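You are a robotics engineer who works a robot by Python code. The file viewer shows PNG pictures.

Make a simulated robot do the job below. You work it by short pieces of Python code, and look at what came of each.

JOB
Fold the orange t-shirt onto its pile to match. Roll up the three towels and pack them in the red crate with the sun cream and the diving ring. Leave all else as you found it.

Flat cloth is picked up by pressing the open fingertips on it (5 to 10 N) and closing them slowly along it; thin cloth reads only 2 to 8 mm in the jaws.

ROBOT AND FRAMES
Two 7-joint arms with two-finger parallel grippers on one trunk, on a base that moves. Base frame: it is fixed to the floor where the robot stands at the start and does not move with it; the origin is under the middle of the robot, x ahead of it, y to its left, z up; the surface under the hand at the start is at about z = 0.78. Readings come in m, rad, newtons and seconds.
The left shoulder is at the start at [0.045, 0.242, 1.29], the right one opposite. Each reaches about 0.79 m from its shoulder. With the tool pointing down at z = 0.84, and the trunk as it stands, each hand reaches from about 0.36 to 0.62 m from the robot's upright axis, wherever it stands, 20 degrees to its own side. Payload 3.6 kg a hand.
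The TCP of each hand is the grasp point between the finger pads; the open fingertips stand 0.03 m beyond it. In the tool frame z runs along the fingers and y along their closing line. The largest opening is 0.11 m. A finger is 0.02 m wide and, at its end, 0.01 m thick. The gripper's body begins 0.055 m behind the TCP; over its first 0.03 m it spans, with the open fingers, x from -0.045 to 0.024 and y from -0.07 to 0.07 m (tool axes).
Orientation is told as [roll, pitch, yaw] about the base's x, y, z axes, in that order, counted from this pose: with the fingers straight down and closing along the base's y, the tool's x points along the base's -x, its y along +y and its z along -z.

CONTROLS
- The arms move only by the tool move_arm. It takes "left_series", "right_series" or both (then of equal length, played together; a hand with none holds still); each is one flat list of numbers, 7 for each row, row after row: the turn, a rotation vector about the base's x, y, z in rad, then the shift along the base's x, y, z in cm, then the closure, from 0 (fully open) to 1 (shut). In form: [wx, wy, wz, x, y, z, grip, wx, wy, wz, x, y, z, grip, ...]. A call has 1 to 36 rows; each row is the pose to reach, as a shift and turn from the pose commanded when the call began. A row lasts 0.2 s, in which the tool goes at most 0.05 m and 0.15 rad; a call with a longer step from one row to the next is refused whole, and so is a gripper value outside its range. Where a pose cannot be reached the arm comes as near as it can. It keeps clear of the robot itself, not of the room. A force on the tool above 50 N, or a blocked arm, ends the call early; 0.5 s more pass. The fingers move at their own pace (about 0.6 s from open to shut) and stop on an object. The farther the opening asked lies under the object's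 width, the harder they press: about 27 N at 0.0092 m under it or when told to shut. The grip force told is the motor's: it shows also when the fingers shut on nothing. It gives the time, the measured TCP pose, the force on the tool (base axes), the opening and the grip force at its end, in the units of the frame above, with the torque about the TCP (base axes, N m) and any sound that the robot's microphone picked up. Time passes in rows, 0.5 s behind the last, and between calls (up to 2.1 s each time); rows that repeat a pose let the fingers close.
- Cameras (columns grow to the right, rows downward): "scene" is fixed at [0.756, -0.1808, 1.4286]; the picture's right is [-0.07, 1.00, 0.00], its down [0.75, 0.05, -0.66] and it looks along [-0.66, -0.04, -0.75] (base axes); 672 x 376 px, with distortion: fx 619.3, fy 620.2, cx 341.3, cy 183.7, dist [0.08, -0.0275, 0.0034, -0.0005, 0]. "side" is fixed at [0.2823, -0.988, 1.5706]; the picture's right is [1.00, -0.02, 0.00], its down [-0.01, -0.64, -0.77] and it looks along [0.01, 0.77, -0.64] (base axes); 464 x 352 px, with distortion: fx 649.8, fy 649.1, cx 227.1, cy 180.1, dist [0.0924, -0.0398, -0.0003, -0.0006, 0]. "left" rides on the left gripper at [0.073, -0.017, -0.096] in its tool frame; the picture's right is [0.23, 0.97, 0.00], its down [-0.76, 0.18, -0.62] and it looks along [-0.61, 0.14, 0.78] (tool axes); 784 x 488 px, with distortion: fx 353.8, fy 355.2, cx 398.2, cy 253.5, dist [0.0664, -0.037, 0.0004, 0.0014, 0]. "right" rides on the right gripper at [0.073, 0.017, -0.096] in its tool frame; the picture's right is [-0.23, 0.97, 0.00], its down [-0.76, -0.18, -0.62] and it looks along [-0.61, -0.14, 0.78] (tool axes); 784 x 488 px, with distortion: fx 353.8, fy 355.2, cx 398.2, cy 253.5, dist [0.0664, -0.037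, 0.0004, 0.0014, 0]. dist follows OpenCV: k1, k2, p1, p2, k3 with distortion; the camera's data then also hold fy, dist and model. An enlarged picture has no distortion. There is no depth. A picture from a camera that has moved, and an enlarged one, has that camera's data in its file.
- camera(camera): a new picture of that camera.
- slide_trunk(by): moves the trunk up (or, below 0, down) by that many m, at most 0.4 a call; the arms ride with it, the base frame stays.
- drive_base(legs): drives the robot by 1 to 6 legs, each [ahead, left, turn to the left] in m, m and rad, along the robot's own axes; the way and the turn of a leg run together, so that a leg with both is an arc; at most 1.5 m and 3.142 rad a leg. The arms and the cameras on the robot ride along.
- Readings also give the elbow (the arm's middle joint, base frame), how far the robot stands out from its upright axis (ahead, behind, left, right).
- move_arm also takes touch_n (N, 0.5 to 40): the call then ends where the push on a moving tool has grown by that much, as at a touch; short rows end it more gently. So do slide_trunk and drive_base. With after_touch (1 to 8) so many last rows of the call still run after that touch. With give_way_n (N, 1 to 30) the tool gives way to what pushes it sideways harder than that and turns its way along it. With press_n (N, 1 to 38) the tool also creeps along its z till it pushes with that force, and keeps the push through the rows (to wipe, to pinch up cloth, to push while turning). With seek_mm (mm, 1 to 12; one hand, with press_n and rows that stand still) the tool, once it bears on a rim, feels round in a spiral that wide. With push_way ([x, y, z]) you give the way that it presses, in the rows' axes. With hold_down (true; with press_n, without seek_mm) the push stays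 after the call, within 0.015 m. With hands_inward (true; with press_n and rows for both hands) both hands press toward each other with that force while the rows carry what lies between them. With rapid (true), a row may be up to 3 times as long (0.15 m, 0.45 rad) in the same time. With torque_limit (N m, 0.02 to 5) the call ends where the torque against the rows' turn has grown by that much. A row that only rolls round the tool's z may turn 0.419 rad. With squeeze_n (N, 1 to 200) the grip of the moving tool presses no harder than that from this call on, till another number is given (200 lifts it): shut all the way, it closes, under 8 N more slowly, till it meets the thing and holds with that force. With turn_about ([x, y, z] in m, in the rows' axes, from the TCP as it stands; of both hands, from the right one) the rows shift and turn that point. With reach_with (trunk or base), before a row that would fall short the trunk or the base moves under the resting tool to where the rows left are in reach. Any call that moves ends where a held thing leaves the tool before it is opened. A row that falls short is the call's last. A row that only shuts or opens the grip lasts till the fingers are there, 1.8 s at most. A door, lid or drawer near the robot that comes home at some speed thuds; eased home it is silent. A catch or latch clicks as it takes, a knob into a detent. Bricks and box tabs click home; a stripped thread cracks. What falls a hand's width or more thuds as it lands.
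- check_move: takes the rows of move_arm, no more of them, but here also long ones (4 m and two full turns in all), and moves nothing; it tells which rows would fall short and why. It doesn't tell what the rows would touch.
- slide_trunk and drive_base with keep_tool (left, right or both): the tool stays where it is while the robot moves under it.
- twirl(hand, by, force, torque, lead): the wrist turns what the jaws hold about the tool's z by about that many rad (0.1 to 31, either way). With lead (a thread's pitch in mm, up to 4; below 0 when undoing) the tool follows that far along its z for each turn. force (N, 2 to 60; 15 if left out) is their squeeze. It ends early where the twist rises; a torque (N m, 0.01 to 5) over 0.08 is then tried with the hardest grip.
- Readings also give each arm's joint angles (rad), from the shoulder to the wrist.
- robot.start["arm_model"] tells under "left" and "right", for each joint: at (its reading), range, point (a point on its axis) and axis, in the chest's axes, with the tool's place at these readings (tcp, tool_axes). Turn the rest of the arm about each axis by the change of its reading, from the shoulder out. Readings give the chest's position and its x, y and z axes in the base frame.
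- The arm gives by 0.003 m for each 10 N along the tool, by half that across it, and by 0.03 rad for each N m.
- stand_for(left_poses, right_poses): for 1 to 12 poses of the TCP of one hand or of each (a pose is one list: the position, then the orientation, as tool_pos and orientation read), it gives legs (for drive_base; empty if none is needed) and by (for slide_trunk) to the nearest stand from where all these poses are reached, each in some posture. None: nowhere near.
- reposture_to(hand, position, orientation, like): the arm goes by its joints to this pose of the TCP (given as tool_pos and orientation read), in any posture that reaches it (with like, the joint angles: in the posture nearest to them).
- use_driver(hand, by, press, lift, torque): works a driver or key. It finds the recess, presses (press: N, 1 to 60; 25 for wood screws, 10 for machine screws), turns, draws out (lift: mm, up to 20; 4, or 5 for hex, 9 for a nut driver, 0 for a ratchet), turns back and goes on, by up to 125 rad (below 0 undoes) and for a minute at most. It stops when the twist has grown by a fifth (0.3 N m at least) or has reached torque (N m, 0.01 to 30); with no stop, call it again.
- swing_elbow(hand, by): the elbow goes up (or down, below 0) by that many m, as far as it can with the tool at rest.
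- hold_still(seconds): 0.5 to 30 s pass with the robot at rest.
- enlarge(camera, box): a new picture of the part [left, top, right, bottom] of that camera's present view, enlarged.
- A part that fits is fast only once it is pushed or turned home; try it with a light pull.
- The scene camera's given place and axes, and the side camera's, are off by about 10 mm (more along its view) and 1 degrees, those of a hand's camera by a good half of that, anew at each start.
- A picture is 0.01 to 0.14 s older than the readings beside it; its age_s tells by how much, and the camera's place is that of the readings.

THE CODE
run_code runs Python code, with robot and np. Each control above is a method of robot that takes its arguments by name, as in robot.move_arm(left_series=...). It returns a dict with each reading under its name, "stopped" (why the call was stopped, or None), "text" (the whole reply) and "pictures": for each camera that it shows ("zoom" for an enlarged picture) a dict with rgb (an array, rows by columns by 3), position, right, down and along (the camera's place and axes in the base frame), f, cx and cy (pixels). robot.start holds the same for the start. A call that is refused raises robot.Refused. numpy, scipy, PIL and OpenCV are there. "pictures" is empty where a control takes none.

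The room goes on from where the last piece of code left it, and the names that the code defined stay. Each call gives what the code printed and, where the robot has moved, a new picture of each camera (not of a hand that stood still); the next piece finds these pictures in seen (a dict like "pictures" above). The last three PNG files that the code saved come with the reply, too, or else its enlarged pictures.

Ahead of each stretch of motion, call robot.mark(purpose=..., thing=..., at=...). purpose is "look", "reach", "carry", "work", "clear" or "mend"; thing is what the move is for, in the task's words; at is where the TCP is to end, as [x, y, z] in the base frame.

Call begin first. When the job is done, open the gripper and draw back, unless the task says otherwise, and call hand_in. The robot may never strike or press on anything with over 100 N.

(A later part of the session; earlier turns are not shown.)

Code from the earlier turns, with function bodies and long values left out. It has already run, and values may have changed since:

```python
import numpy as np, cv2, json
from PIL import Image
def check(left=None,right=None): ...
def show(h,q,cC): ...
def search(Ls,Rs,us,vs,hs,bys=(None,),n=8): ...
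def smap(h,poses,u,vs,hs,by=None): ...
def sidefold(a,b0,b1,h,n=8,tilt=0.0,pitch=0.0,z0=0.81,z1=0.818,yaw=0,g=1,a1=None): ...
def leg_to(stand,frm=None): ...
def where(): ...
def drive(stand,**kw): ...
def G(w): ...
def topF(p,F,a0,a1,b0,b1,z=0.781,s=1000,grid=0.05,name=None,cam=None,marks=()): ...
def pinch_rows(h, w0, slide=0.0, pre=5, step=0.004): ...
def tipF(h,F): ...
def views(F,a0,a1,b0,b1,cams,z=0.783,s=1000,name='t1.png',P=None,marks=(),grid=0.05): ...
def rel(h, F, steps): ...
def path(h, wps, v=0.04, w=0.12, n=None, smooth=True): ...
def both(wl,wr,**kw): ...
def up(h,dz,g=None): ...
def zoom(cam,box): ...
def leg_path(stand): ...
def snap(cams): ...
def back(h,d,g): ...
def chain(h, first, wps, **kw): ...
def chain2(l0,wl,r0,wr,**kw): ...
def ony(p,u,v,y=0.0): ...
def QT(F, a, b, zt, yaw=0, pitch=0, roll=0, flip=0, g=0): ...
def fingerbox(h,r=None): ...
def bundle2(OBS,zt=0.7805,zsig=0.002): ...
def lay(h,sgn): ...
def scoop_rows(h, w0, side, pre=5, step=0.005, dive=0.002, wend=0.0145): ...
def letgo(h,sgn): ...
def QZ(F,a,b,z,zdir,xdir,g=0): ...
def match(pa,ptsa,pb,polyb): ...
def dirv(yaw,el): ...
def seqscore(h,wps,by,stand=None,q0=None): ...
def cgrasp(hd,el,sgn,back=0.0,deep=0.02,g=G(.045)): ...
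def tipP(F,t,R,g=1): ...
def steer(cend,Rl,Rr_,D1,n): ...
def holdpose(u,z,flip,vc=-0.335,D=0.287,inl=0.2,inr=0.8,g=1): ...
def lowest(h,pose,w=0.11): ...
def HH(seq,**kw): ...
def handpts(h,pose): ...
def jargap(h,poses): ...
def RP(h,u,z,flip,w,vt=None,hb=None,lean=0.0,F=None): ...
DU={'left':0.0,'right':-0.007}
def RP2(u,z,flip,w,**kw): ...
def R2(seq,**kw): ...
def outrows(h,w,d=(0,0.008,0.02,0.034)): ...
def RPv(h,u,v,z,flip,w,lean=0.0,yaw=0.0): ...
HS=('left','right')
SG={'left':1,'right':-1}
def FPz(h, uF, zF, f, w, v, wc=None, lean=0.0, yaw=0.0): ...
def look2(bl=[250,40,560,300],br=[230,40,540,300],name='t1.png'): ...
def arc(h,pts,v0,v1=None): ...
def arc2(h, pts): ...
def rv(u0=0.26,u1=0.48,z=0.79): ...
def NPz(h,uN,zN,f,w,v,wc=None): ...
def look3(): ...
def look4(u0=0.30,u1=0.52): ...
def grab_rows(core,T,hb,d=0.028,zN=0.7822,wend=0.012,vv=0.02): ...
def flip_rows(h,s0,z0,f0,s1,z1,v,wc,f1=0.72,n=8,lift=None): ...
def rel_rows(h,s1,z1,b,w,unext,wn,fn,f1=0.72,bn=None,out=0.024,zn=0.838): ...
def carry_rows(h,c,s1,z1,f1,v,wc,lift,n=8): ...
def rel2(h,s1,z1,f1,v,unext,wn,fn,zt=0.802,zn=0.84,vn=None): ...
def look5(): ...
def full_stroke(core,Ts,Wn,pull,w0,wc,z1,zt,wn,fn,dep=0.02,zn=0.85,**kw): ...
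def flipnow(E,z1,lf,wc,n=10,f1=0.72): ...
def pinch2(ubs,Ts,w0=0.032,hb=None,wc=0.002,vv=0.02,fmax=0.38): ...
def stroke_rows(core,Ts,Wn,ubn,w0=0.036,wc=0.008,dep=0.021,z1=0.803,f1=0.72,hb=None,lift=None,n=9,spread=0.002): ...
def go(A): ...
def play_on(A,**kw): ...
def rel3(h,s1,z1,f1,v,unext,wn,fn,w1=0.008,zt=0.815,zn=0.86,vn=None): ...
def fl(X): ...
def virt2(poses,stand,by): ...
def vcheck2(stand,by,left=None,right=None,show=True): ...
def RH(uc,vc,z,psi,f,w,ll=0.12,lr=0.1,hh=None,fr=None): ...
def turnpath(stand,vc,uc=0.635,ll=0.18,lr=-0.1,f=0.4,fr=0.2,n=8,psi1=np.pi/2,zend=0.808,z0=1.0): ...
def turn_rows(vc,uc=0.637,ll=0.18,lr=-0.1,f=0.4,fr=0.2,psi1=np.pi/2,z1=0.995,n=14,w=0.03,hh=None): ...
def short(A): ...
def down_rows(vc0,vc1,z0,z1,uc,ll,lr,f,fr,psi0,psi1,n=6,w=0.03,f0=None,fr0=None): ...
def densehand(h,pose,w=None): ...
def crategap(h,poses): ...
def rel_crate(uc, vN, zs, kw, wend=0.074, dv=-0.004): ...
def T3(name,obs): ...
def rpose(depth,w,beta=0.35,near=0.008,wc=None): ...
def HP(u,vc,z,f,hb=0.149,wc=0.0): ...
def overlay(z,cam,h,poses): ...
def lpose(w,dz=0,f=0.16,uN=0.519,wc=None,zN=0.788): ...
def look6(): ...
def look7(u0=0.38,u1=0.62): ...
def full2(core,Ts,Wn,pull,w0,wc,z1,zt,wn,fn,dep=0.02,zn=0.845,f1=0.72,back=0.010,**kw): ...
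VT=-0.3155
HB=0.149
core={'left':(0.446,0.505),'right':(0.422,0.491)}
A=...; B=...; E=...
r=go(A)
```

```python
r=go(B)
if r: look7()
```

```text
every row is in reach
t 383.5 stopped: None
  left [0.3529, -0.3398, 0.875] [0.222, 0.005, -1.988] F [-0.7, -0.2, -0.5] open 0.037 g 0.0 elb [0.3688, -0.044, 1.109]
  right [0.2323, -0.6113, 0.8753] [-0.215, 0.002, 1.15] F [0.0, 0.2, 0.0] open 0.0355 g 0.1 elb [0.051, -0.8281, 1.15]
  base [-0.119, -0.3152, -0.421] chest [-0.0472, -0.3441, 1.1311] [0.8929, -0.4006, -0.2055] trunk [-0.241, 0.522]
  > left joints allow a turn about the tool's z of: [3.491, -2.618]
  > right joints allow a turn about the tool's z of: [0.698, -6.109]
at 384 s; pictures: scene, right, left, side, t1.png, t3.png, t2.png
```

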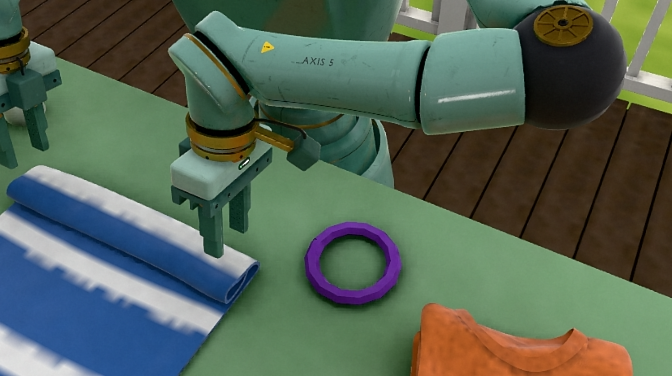

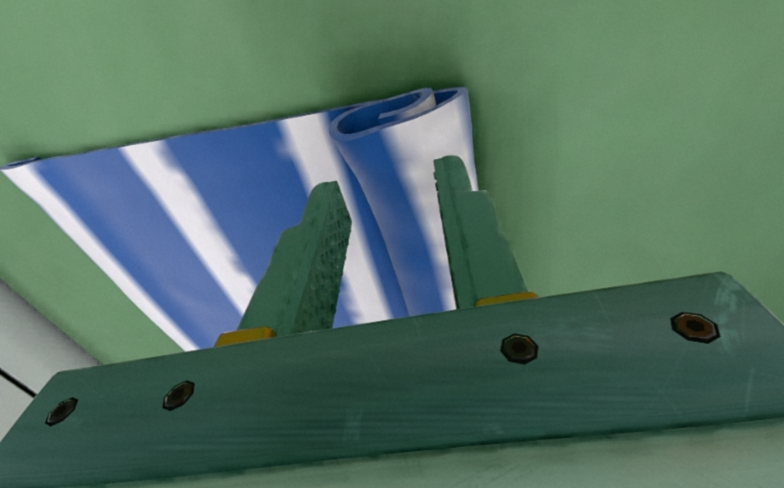

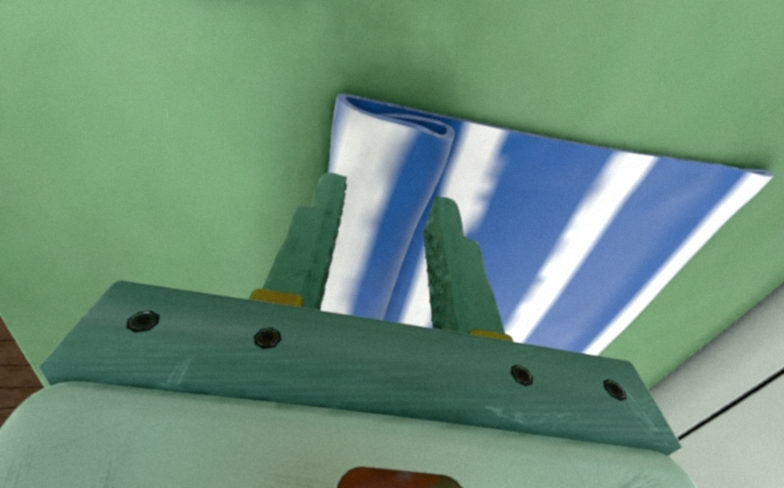

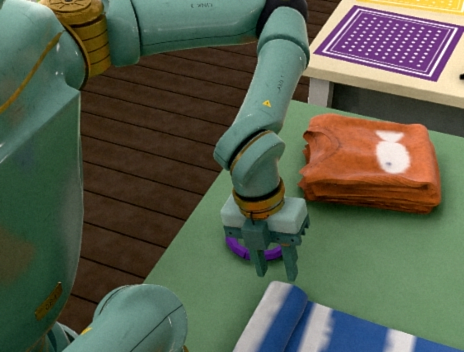

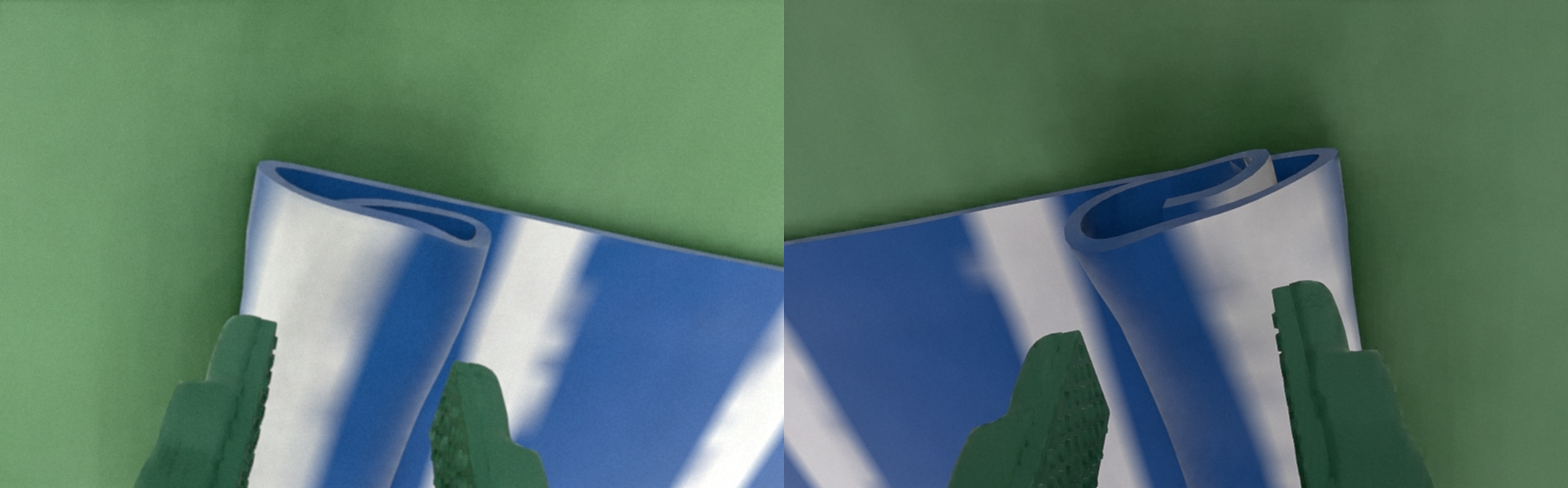

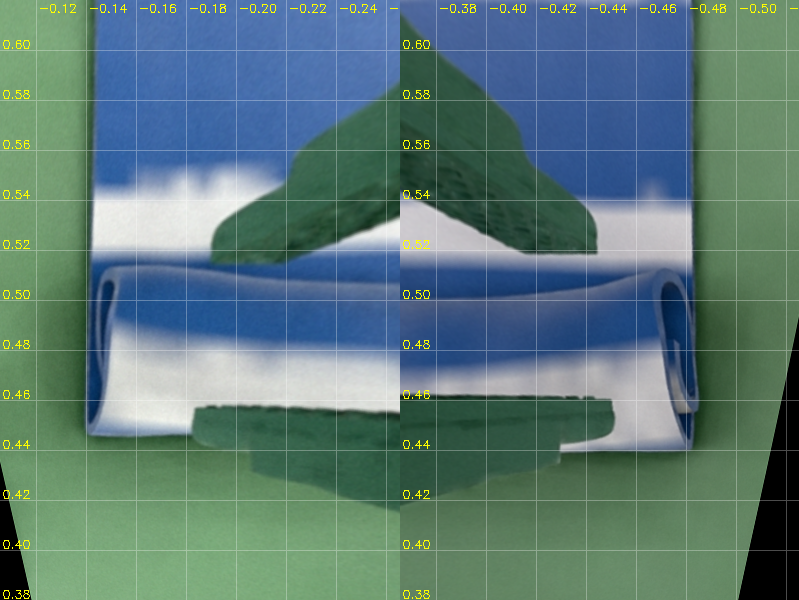

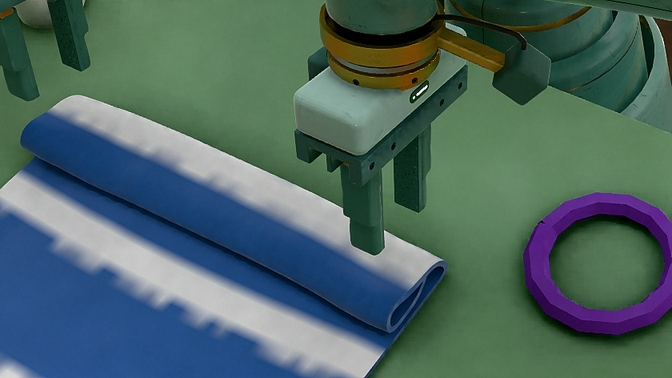

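```python
VT=-0.3125;HB=0.149
core={'left':(0.446,0.512),'right':(0.440,0.507)}
A,B,E=full2(core,{'left':0.012,'right':0.013},{'left':0.075,'right':0.075},0.05,0.034,0.005,0.805,0.808,0.038,-0.25,lift=0.028,zn=0.85,n=9,f1=0.62)
print(E)
r=go({h:A[h]+B[h] for h in HS})
if r: look7()
```

```text
{'left': 0.517, 'right': 0.512}
every row is in reach
note: stopped in row 11 (left hand): the held thing left the tool; 0.0045 0.0062
t 391.2 stopped: None
  left [0.3576, -0.3383, 0.8791] [0.255, 0.0, -1.989] F [-0.8, -0.5, -0.3] open 0.0376 g 0.0 elb [0.369, -0.0399, 1.1181]
  right [0.2322, -0.6086, 0.8787] [-0.252, 0.0, 1.152] F [0.2, 0.1, 0.0] open 0.0381 g 0.0 elb [0.0509, -0.828, 1.1479]
  base [-0.119, -0.3152, -0.421] chest [-0.0474, -0.3442, 1.1312] [0.8929, -0.4007, -0.2053] trunk [-0.242, 0.521]
  > left joints allow a turn about the tool's z of: [3.316, -2.618]
  > right joints allow a turn about the tool's z of: [0.698, -6.109]
at 391 s; pictures: scene, right, left, side, t1.png, t3.png, t2.png
```

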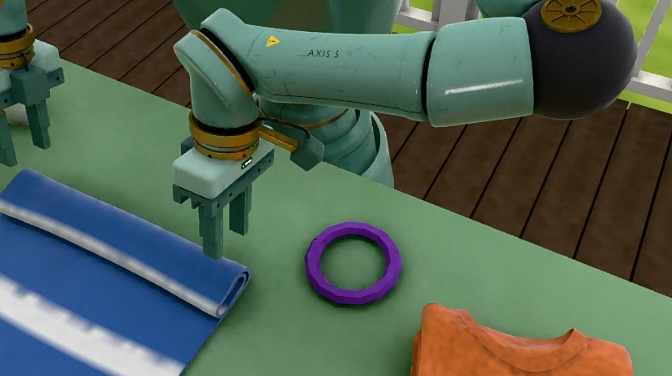

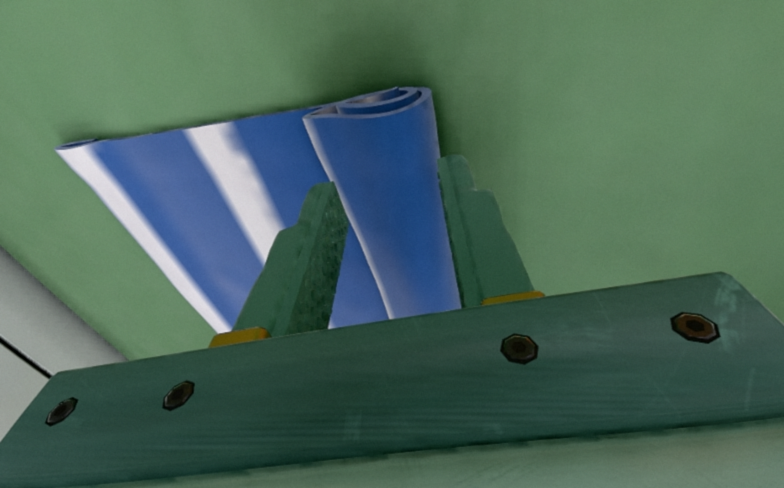

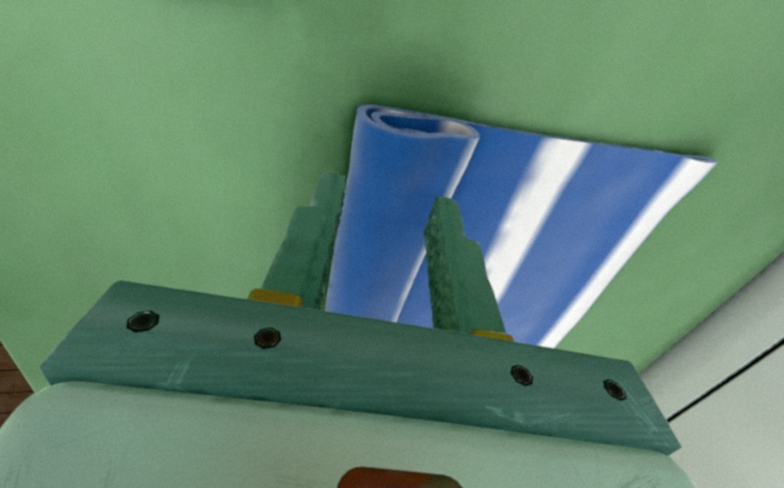

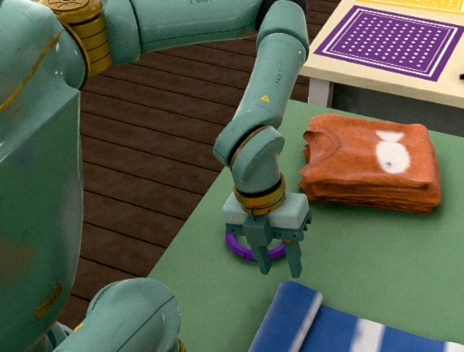

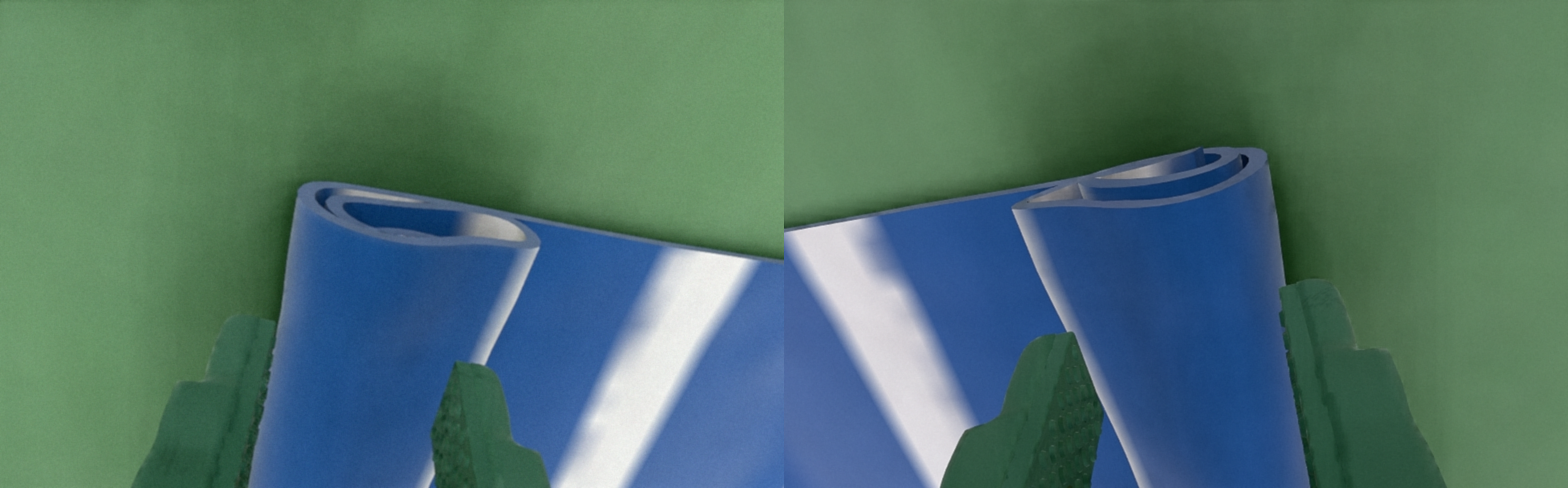

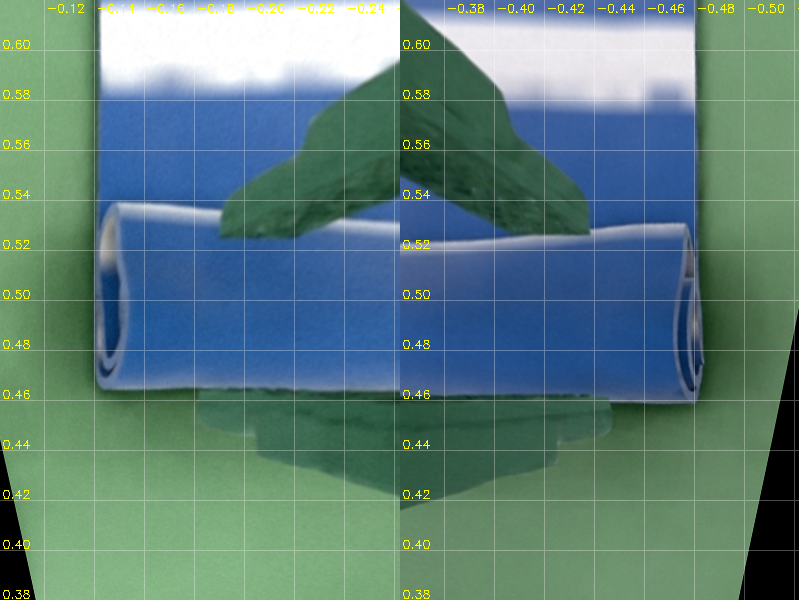

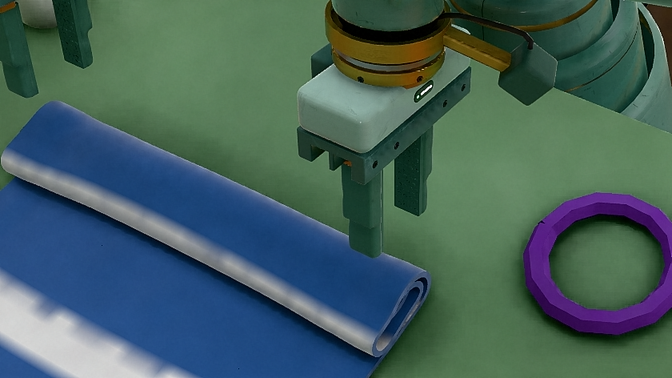

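```python
import inspect
look7(0.38,0.78)
print(where())
```

```text
(0.019491480438022717, -0.336351188774968, -0.002120979521360866)
at 391 s; pictures: t1.png, t3.png, t2.png
```

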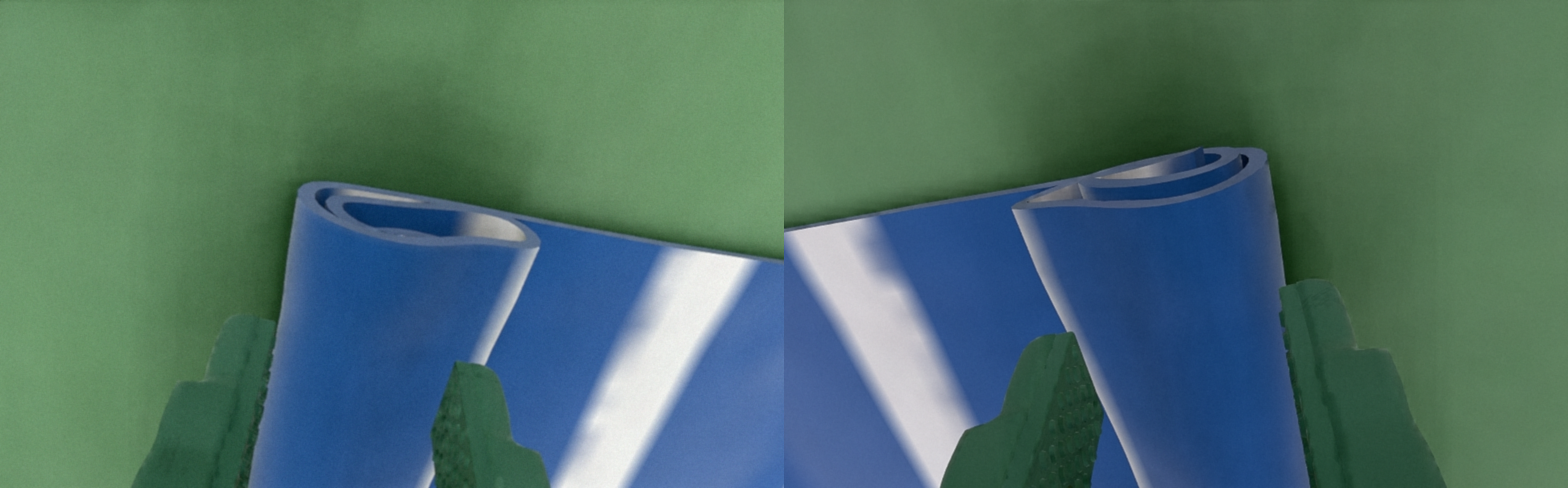

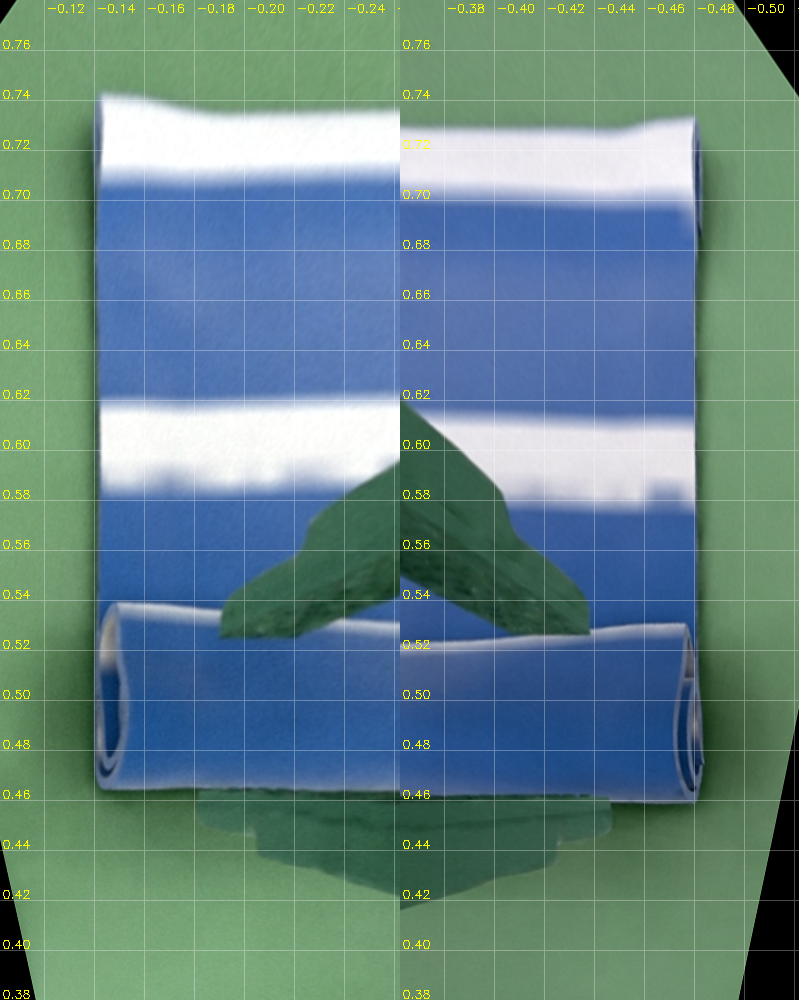

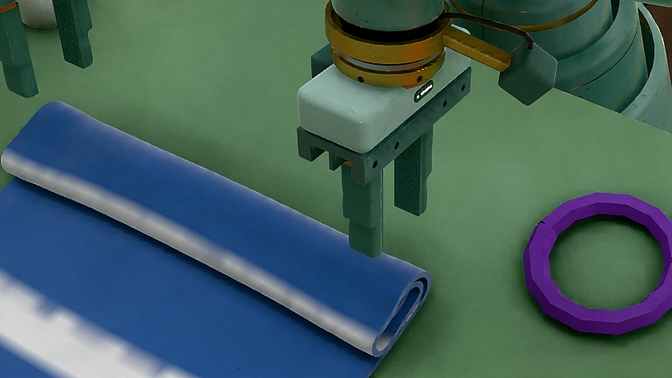

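```python
P=snap(['scene','side','left','right'])
Image.fromarray(P['scene']['rgb']).save('t1.png')
Image.fromarray(np.hstack([P['left']['rgb'],P['right']['rgb']])).save('t2.png')
Image.fromarray(P['side']['rgb']).save('t3.png')
```

```text
at 391 s; pictures: t1.png, t2.png, t3.png
```

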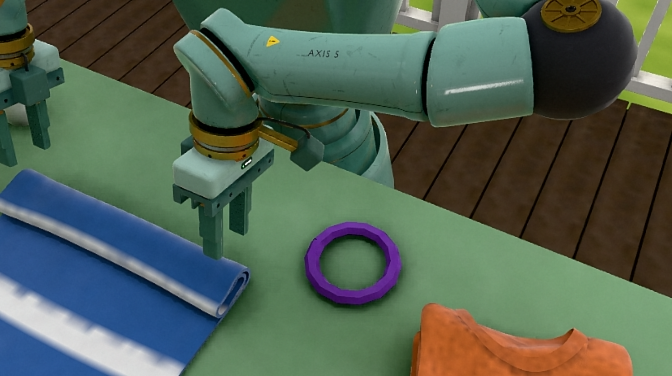

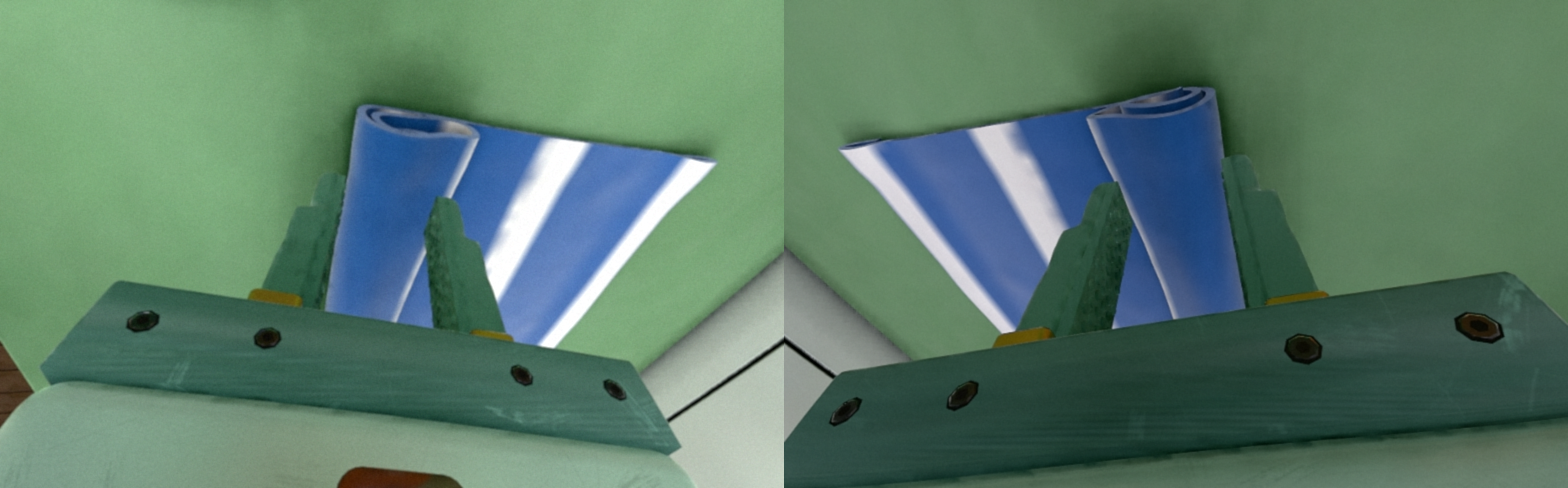

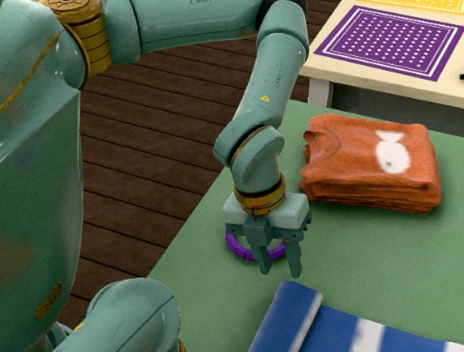

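```python
look2([630,125,740,195],[40,115,150,185])
```

```text
at 391 s; pictures: t1.png
```

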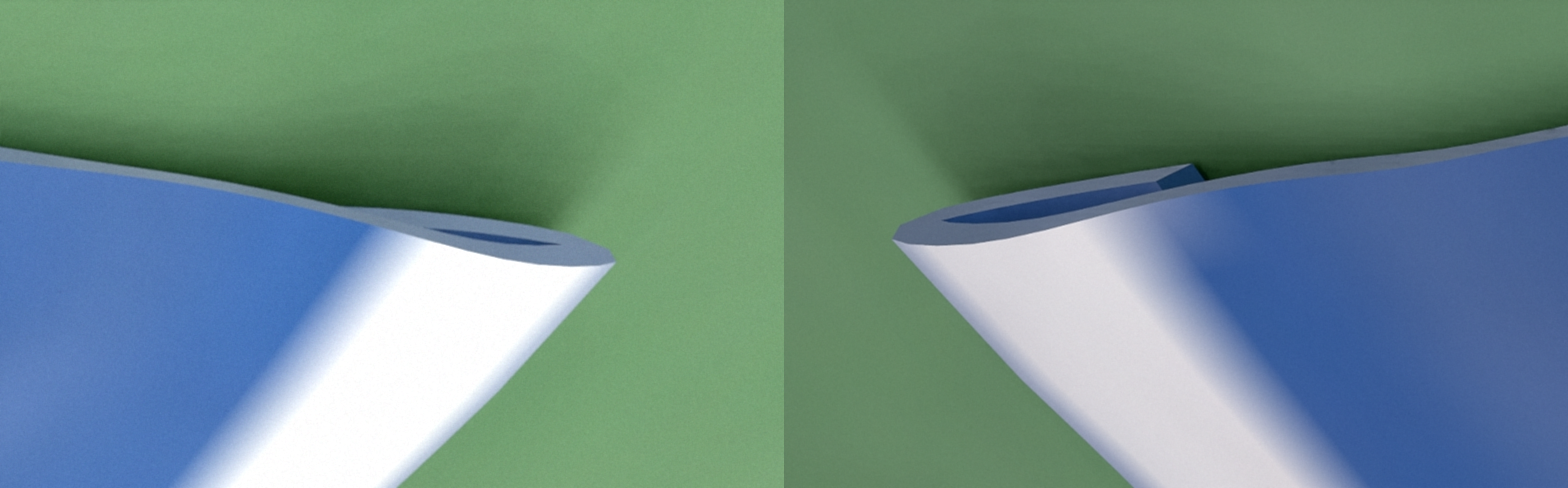

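```python
core={'left':(0.464,0.535),'right':(0.459,0.528)}
A,B,E=full2(core,{'left':0.015,'right':0.016},{'left':0.083,'right':0.083},{'left':0.062,'right':0.062},0.036,0.006,0.809,0.812,0.038,-0.25,lift=0.030,zn=0.855,n=9,f1=0.55)
print(E)
robot.mark(purpose='work',thing='blue towel',at=list(map(float,B['left'][-1][0])))
r=go({h:A[h]+B[h] for h in HS}); look7(0.38,0.72)
```

```text
{'left': 0.536, 'right': 0.529}
every row is in reach
t 398.5 stopped: None
  left [0.3675, -0.3427, 0.8843] [0.245, 0.002, -1.99] F [-0.4, -0.4, -0.5] open 0.0386 g 0.1 elb [0.3701, -0.0461, 1.1319]
  right [0.2402, -0.612, 0.8851] [-0.248, -0.004, 1.152] F [0.1, 0.3, 0.0] open 0.0379 g 0.1 elb [0.0512, -0.8279, 1.1539]
  base [-0.119, -0.3152, -0.421] chest [-0.0476, -0.3441, 1.1315] [0.893, -0.4006, -0.2048] trunk [-0.242, 0.521]
  > left joints allow a turn about the tool's z of: [3.316, -2.618]
  > right joints allow a turn about the tool's z of: [0.698, -6.109]
at 399 s; pictures: scene, right, left, side, t1.png, t3.png, t2.png
```

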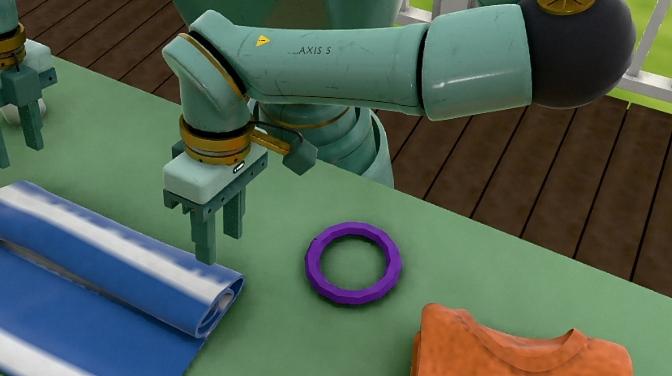

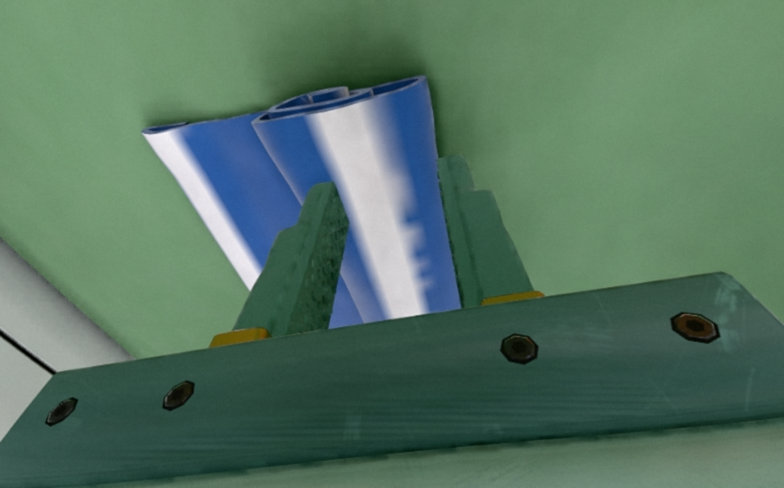

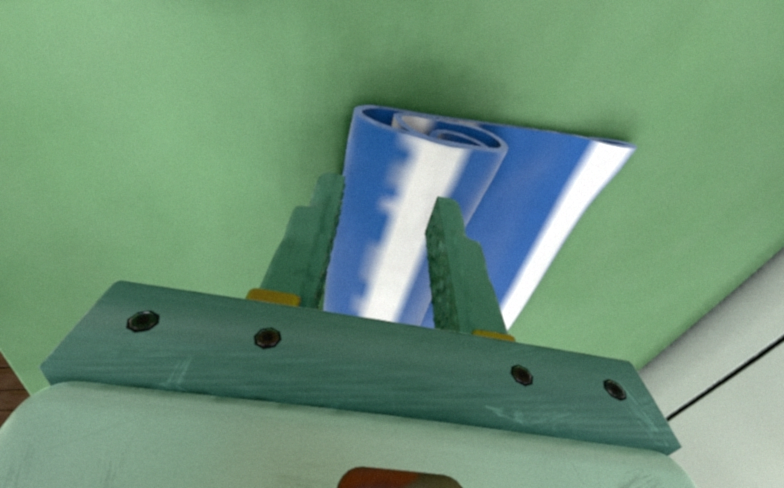

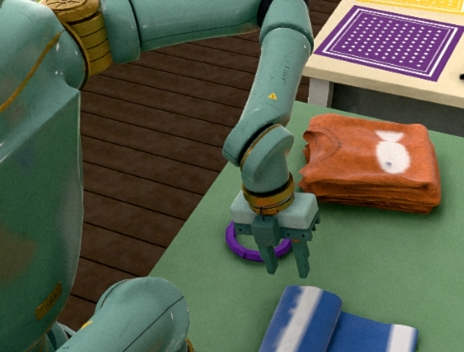

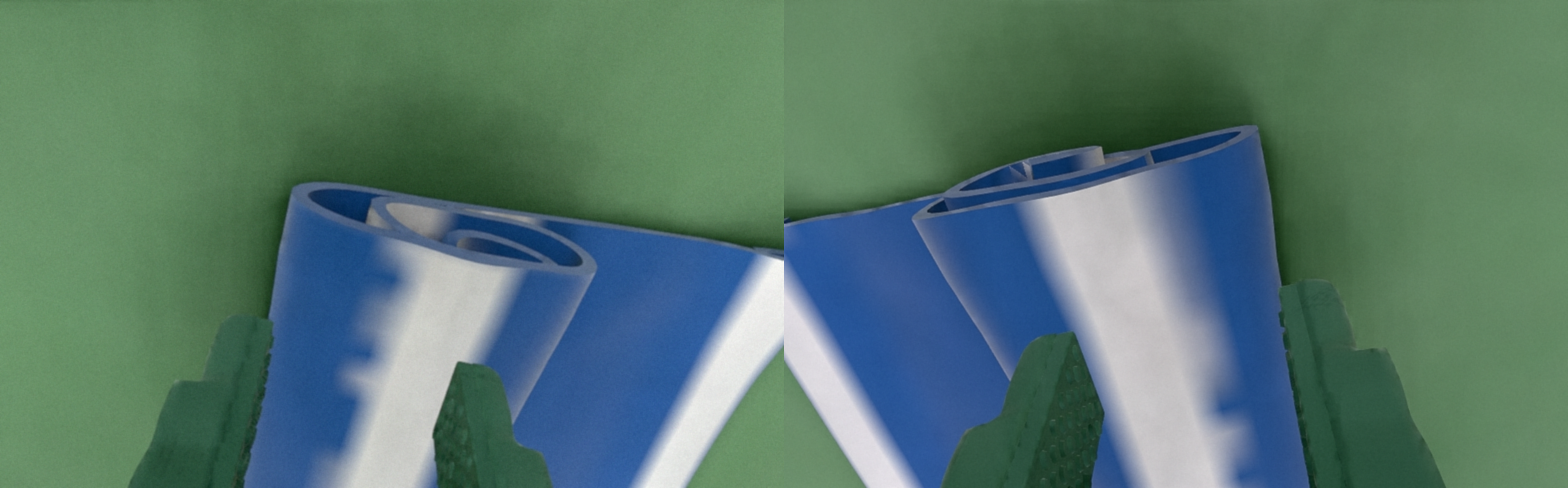

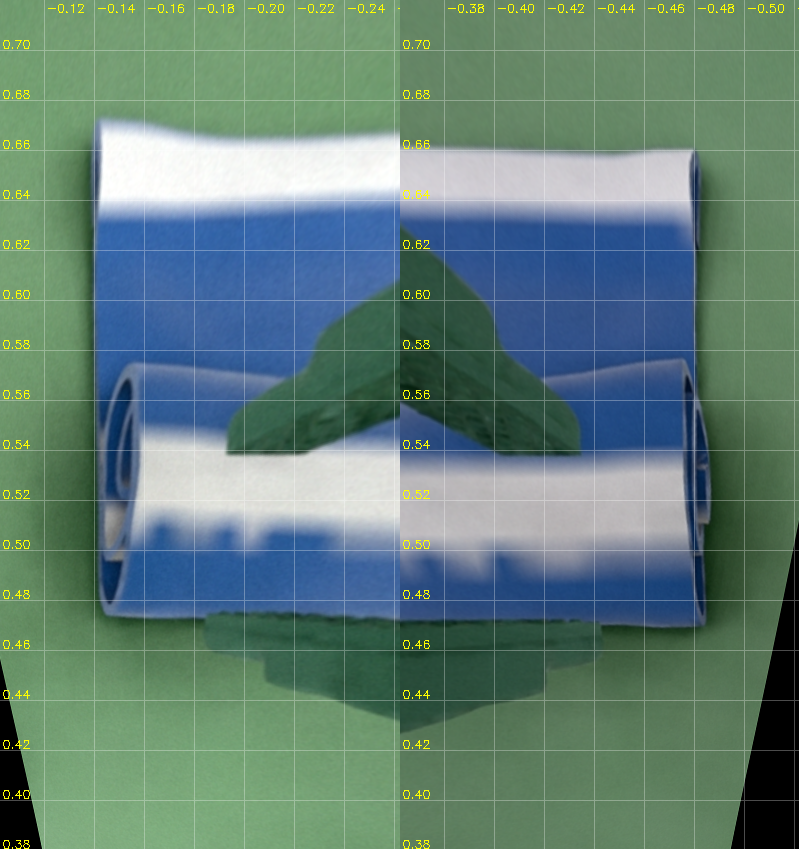

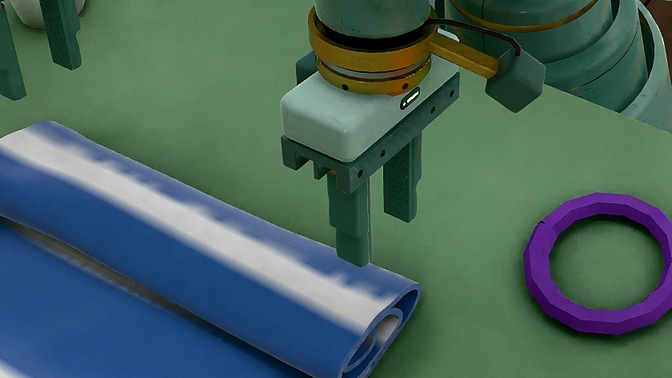

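```python
core={'left':(0.477,0.563),'right':(0.472,0.560)}
for pl,Wn,f1 in [(0.088,0.097,0.45),(0.092,0.097,0.45),(0.088,0.102,0.4),(0.084,0.097,0.4)]:
    A,B,E=full2(core,{'left':0.017,'right':0.017},{'left':Wn,'right':Wn},{'left':pl,'right':pl-0.004},0.042,0.006,0.811,0.815,0.040,-0.25,lift=0.034,zn=0.86,n=10,f1=f1)
    print(pl,Wn,f1,E,len(A['left'])+len(B['left']))
    c=check(**{h:A[h]+B[h] for h in HS})
```

```text
0.088 0.097 0.45 {'left': 0.5519999999999999, 'right': 0.553} 29
every row is in reach
0.092 0.097 0.45 {'left': 0.5479999999999999, 'right': 0.549} 30
every row is in reach
0.088 0.102 0.4 {'left': 0.5569999999999999, 'right': 0.558} 29
every row is in reach
0.084 0.097 0.4 {'left': 0.5559999999999999, 'right': 0.557} 29
every row is in reach
at 399 s; pictures: scene, side
```

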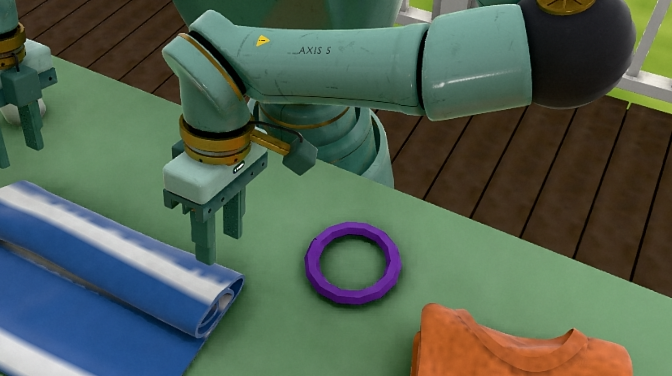

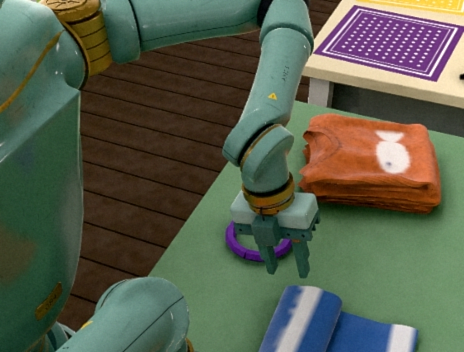

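```python
core={'left':(0.475,0.563),'right':(0.470,0.559)}
A,B,E=full2(core,{'left':0.018,'right':0.018},{'left':0.094,'right':0.091},{'left':0.090,'right':0.088},0.043,0.0065,0.812,0.815,0.040,-0.25,lift=0.033,zn=0.862,n=10,f1=0.47)
print(E)
robot.mark(purpose='work',thing='blue towel',at=list(map(float,B['left'][-1][0])))
r=go({h:A[h]+B[h] for h in HS}); look7(0.38,0.66)
```

```text
{'left': 0.5469999999999999, 'right': 0.542}
every row is in reach
t 406.5 stopped: None
  left [0.3687, -0.3426, 0.8906] [0.25, -0.003, -1.991] F [-0.6, -0.1, -0.5] open 0.0398 g 0.0 elb [0.3689, -0.046, 1.1442]
  right [0.2453, -0.6143, 0.8906] [-0.251, -0.002, 1.15] F [0.0, 0.1, 0.3] open 0.0403 g 0.2 elb [0.0519, -0.8249, 1.1641]
  base [-0.119, -0.3152, -0.421] chest [-0.0477, -0.3443, 1.1324] [0.8932, -0.4007, -0.2043] trunk [-0.242, 0.521]
  > left joints allow a turn about the tool's z of: [3.316, -2.618]
  > right joints allow a turn about the tool's z of: [0.698, -6.109]
at 407 s; pictures: scene, right, left, side, t1.png, t3.png, t2.png
```

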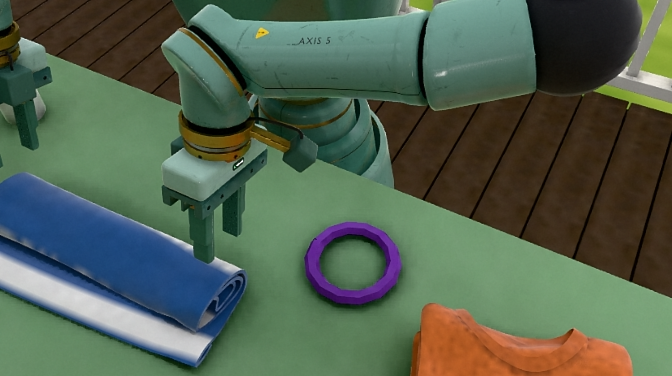

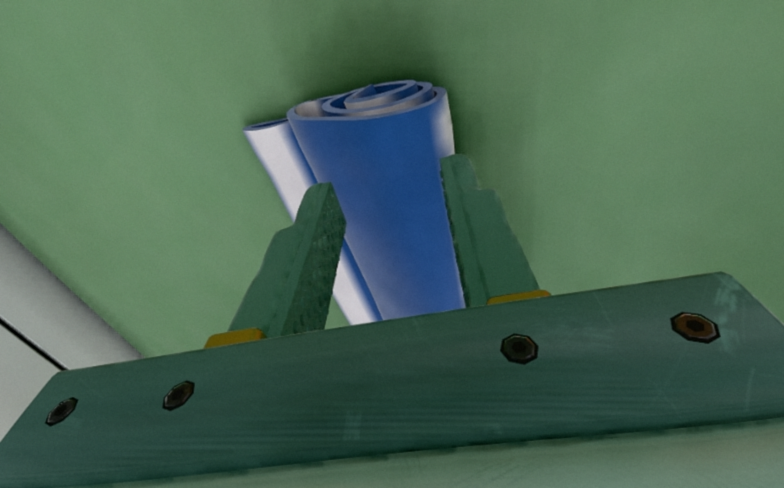

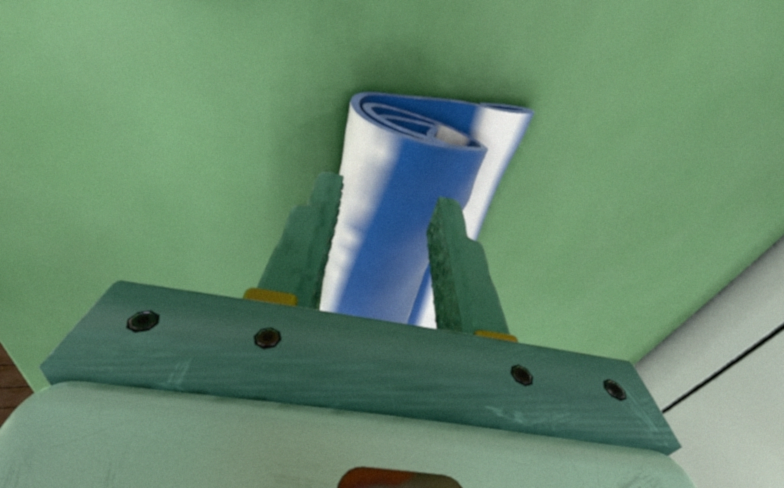

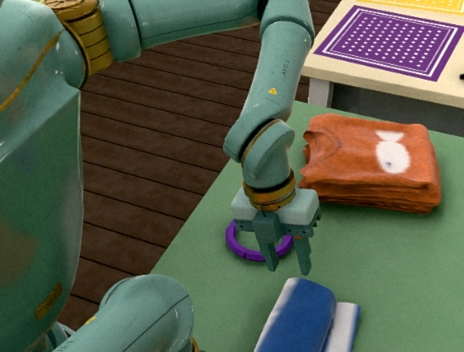

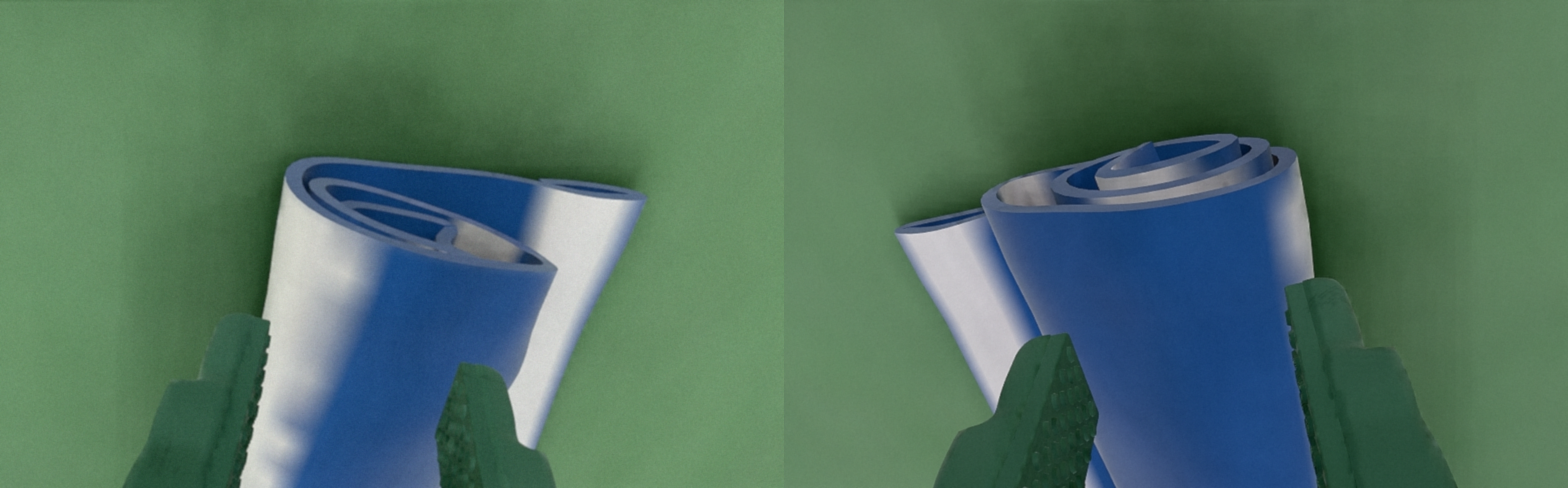

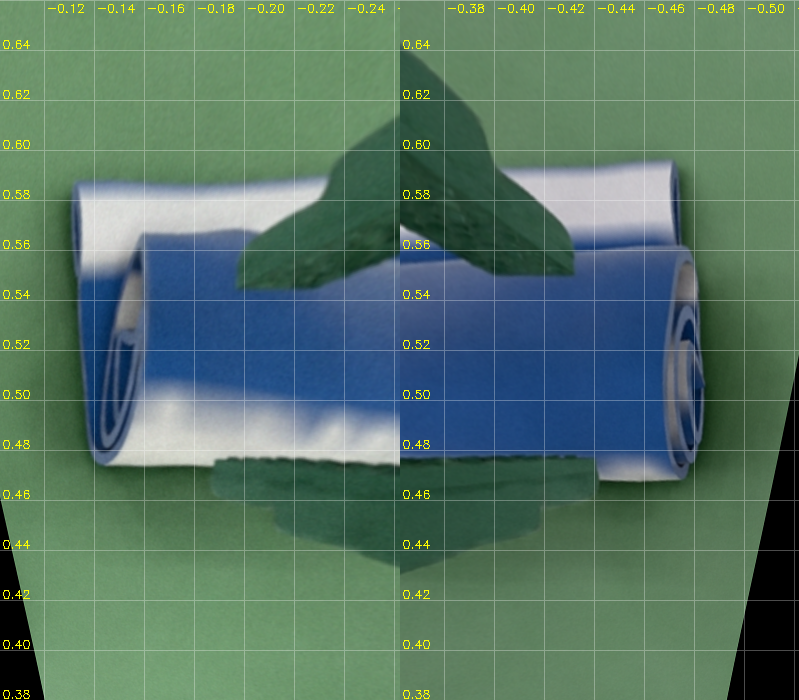

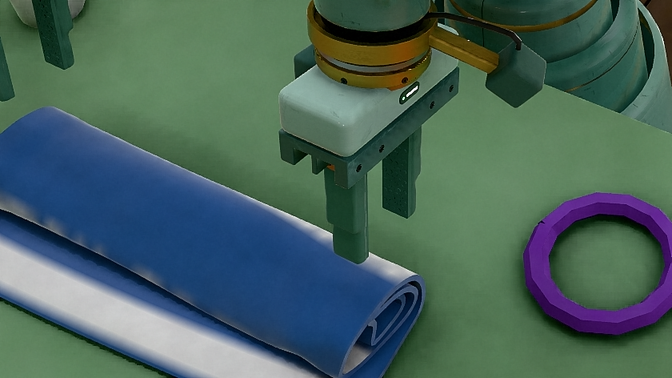

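```python
core={'left':(0.475,0.556),'right':(0.468,0.553)}
pull={'left':0.086,'right':0.086};Wn={'left':0.096,'right':0.096}
A,E=stroke_rows(core,{'left':0.022,'right':0.022},Wn,{h:core[h][1]-pull[h] for h in HS},w0=0.042,wc=0.009,z1=0.815,dep=0.02,f1=0.47,lift=0.032,n=10)
B={}
for h in HS:
    b=rel3(h,E[h],0.815,0.47,VT+SG[h]*(HB+0.002),0.515,0.04,-0.1,w1=0.009,zt=0.819,zn=0.865)[:4]
    lean=0.12 if h=='left' else 0.10
    B[h]=b+[RPv(h,E[h]+0.010,VT+SG[h]*(HB-0.003),0.853,0.0,0.04,0.02),RPv(h,E[h]-0.005,VT+SG[h]*(HB-0.02),0.868,-0.05,0.07,0.06),RPv(h,0.522+DU[h],VT+SG[h]*0.113,0.872,-0.1,0.10,lean)]
print(E)
robot.mark(purpose='work',thing='blue towel',at=list(map(float,B['left'][-1][0])))
r=go({h:A[h]+B[h] for h in HS}); look2([200,0,600,250],[190,0,590,250]);rv(0.42,0.64)
a=zoom('scene',[0,110,320,330]);Image.fromarray(a['rgb']).save('t2.png')
```

```text
{'left': 0.546, 'right': 0.543}
every row is in reach
t 414.2 stopped: None
  left [0.3941, -0.3906, 0.9024] [0.101, -0.119, -1.999] F [0.0, -1.0, 0.7] open 0.1002 g 0.0 elb [0.3758, -0.0791, 1.148]
  right [0.2936, -0.599, 0.9022] [-0.103, -0.096, 1.164] F [-0.3, 0.3, -0.3] open 0.0997 g 0.1 elb [0.0721, -0.8121, 1.1489]
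  base [-0.119, -0.3152, -0.421] chest [-0.0478, -0.3441, 1.1328] [0.8932, -0.4007, -0.2039] trunk [-0.242, 0.521]
  > left joints allow a turn about the tool's z of: [3.142, -3.316]
  > right joints allow a turn about the tool's z of: [1.047, -5.585]
at 414 s; pictures: scene, right, left, side, t1.png, t3.png, t2.png
```

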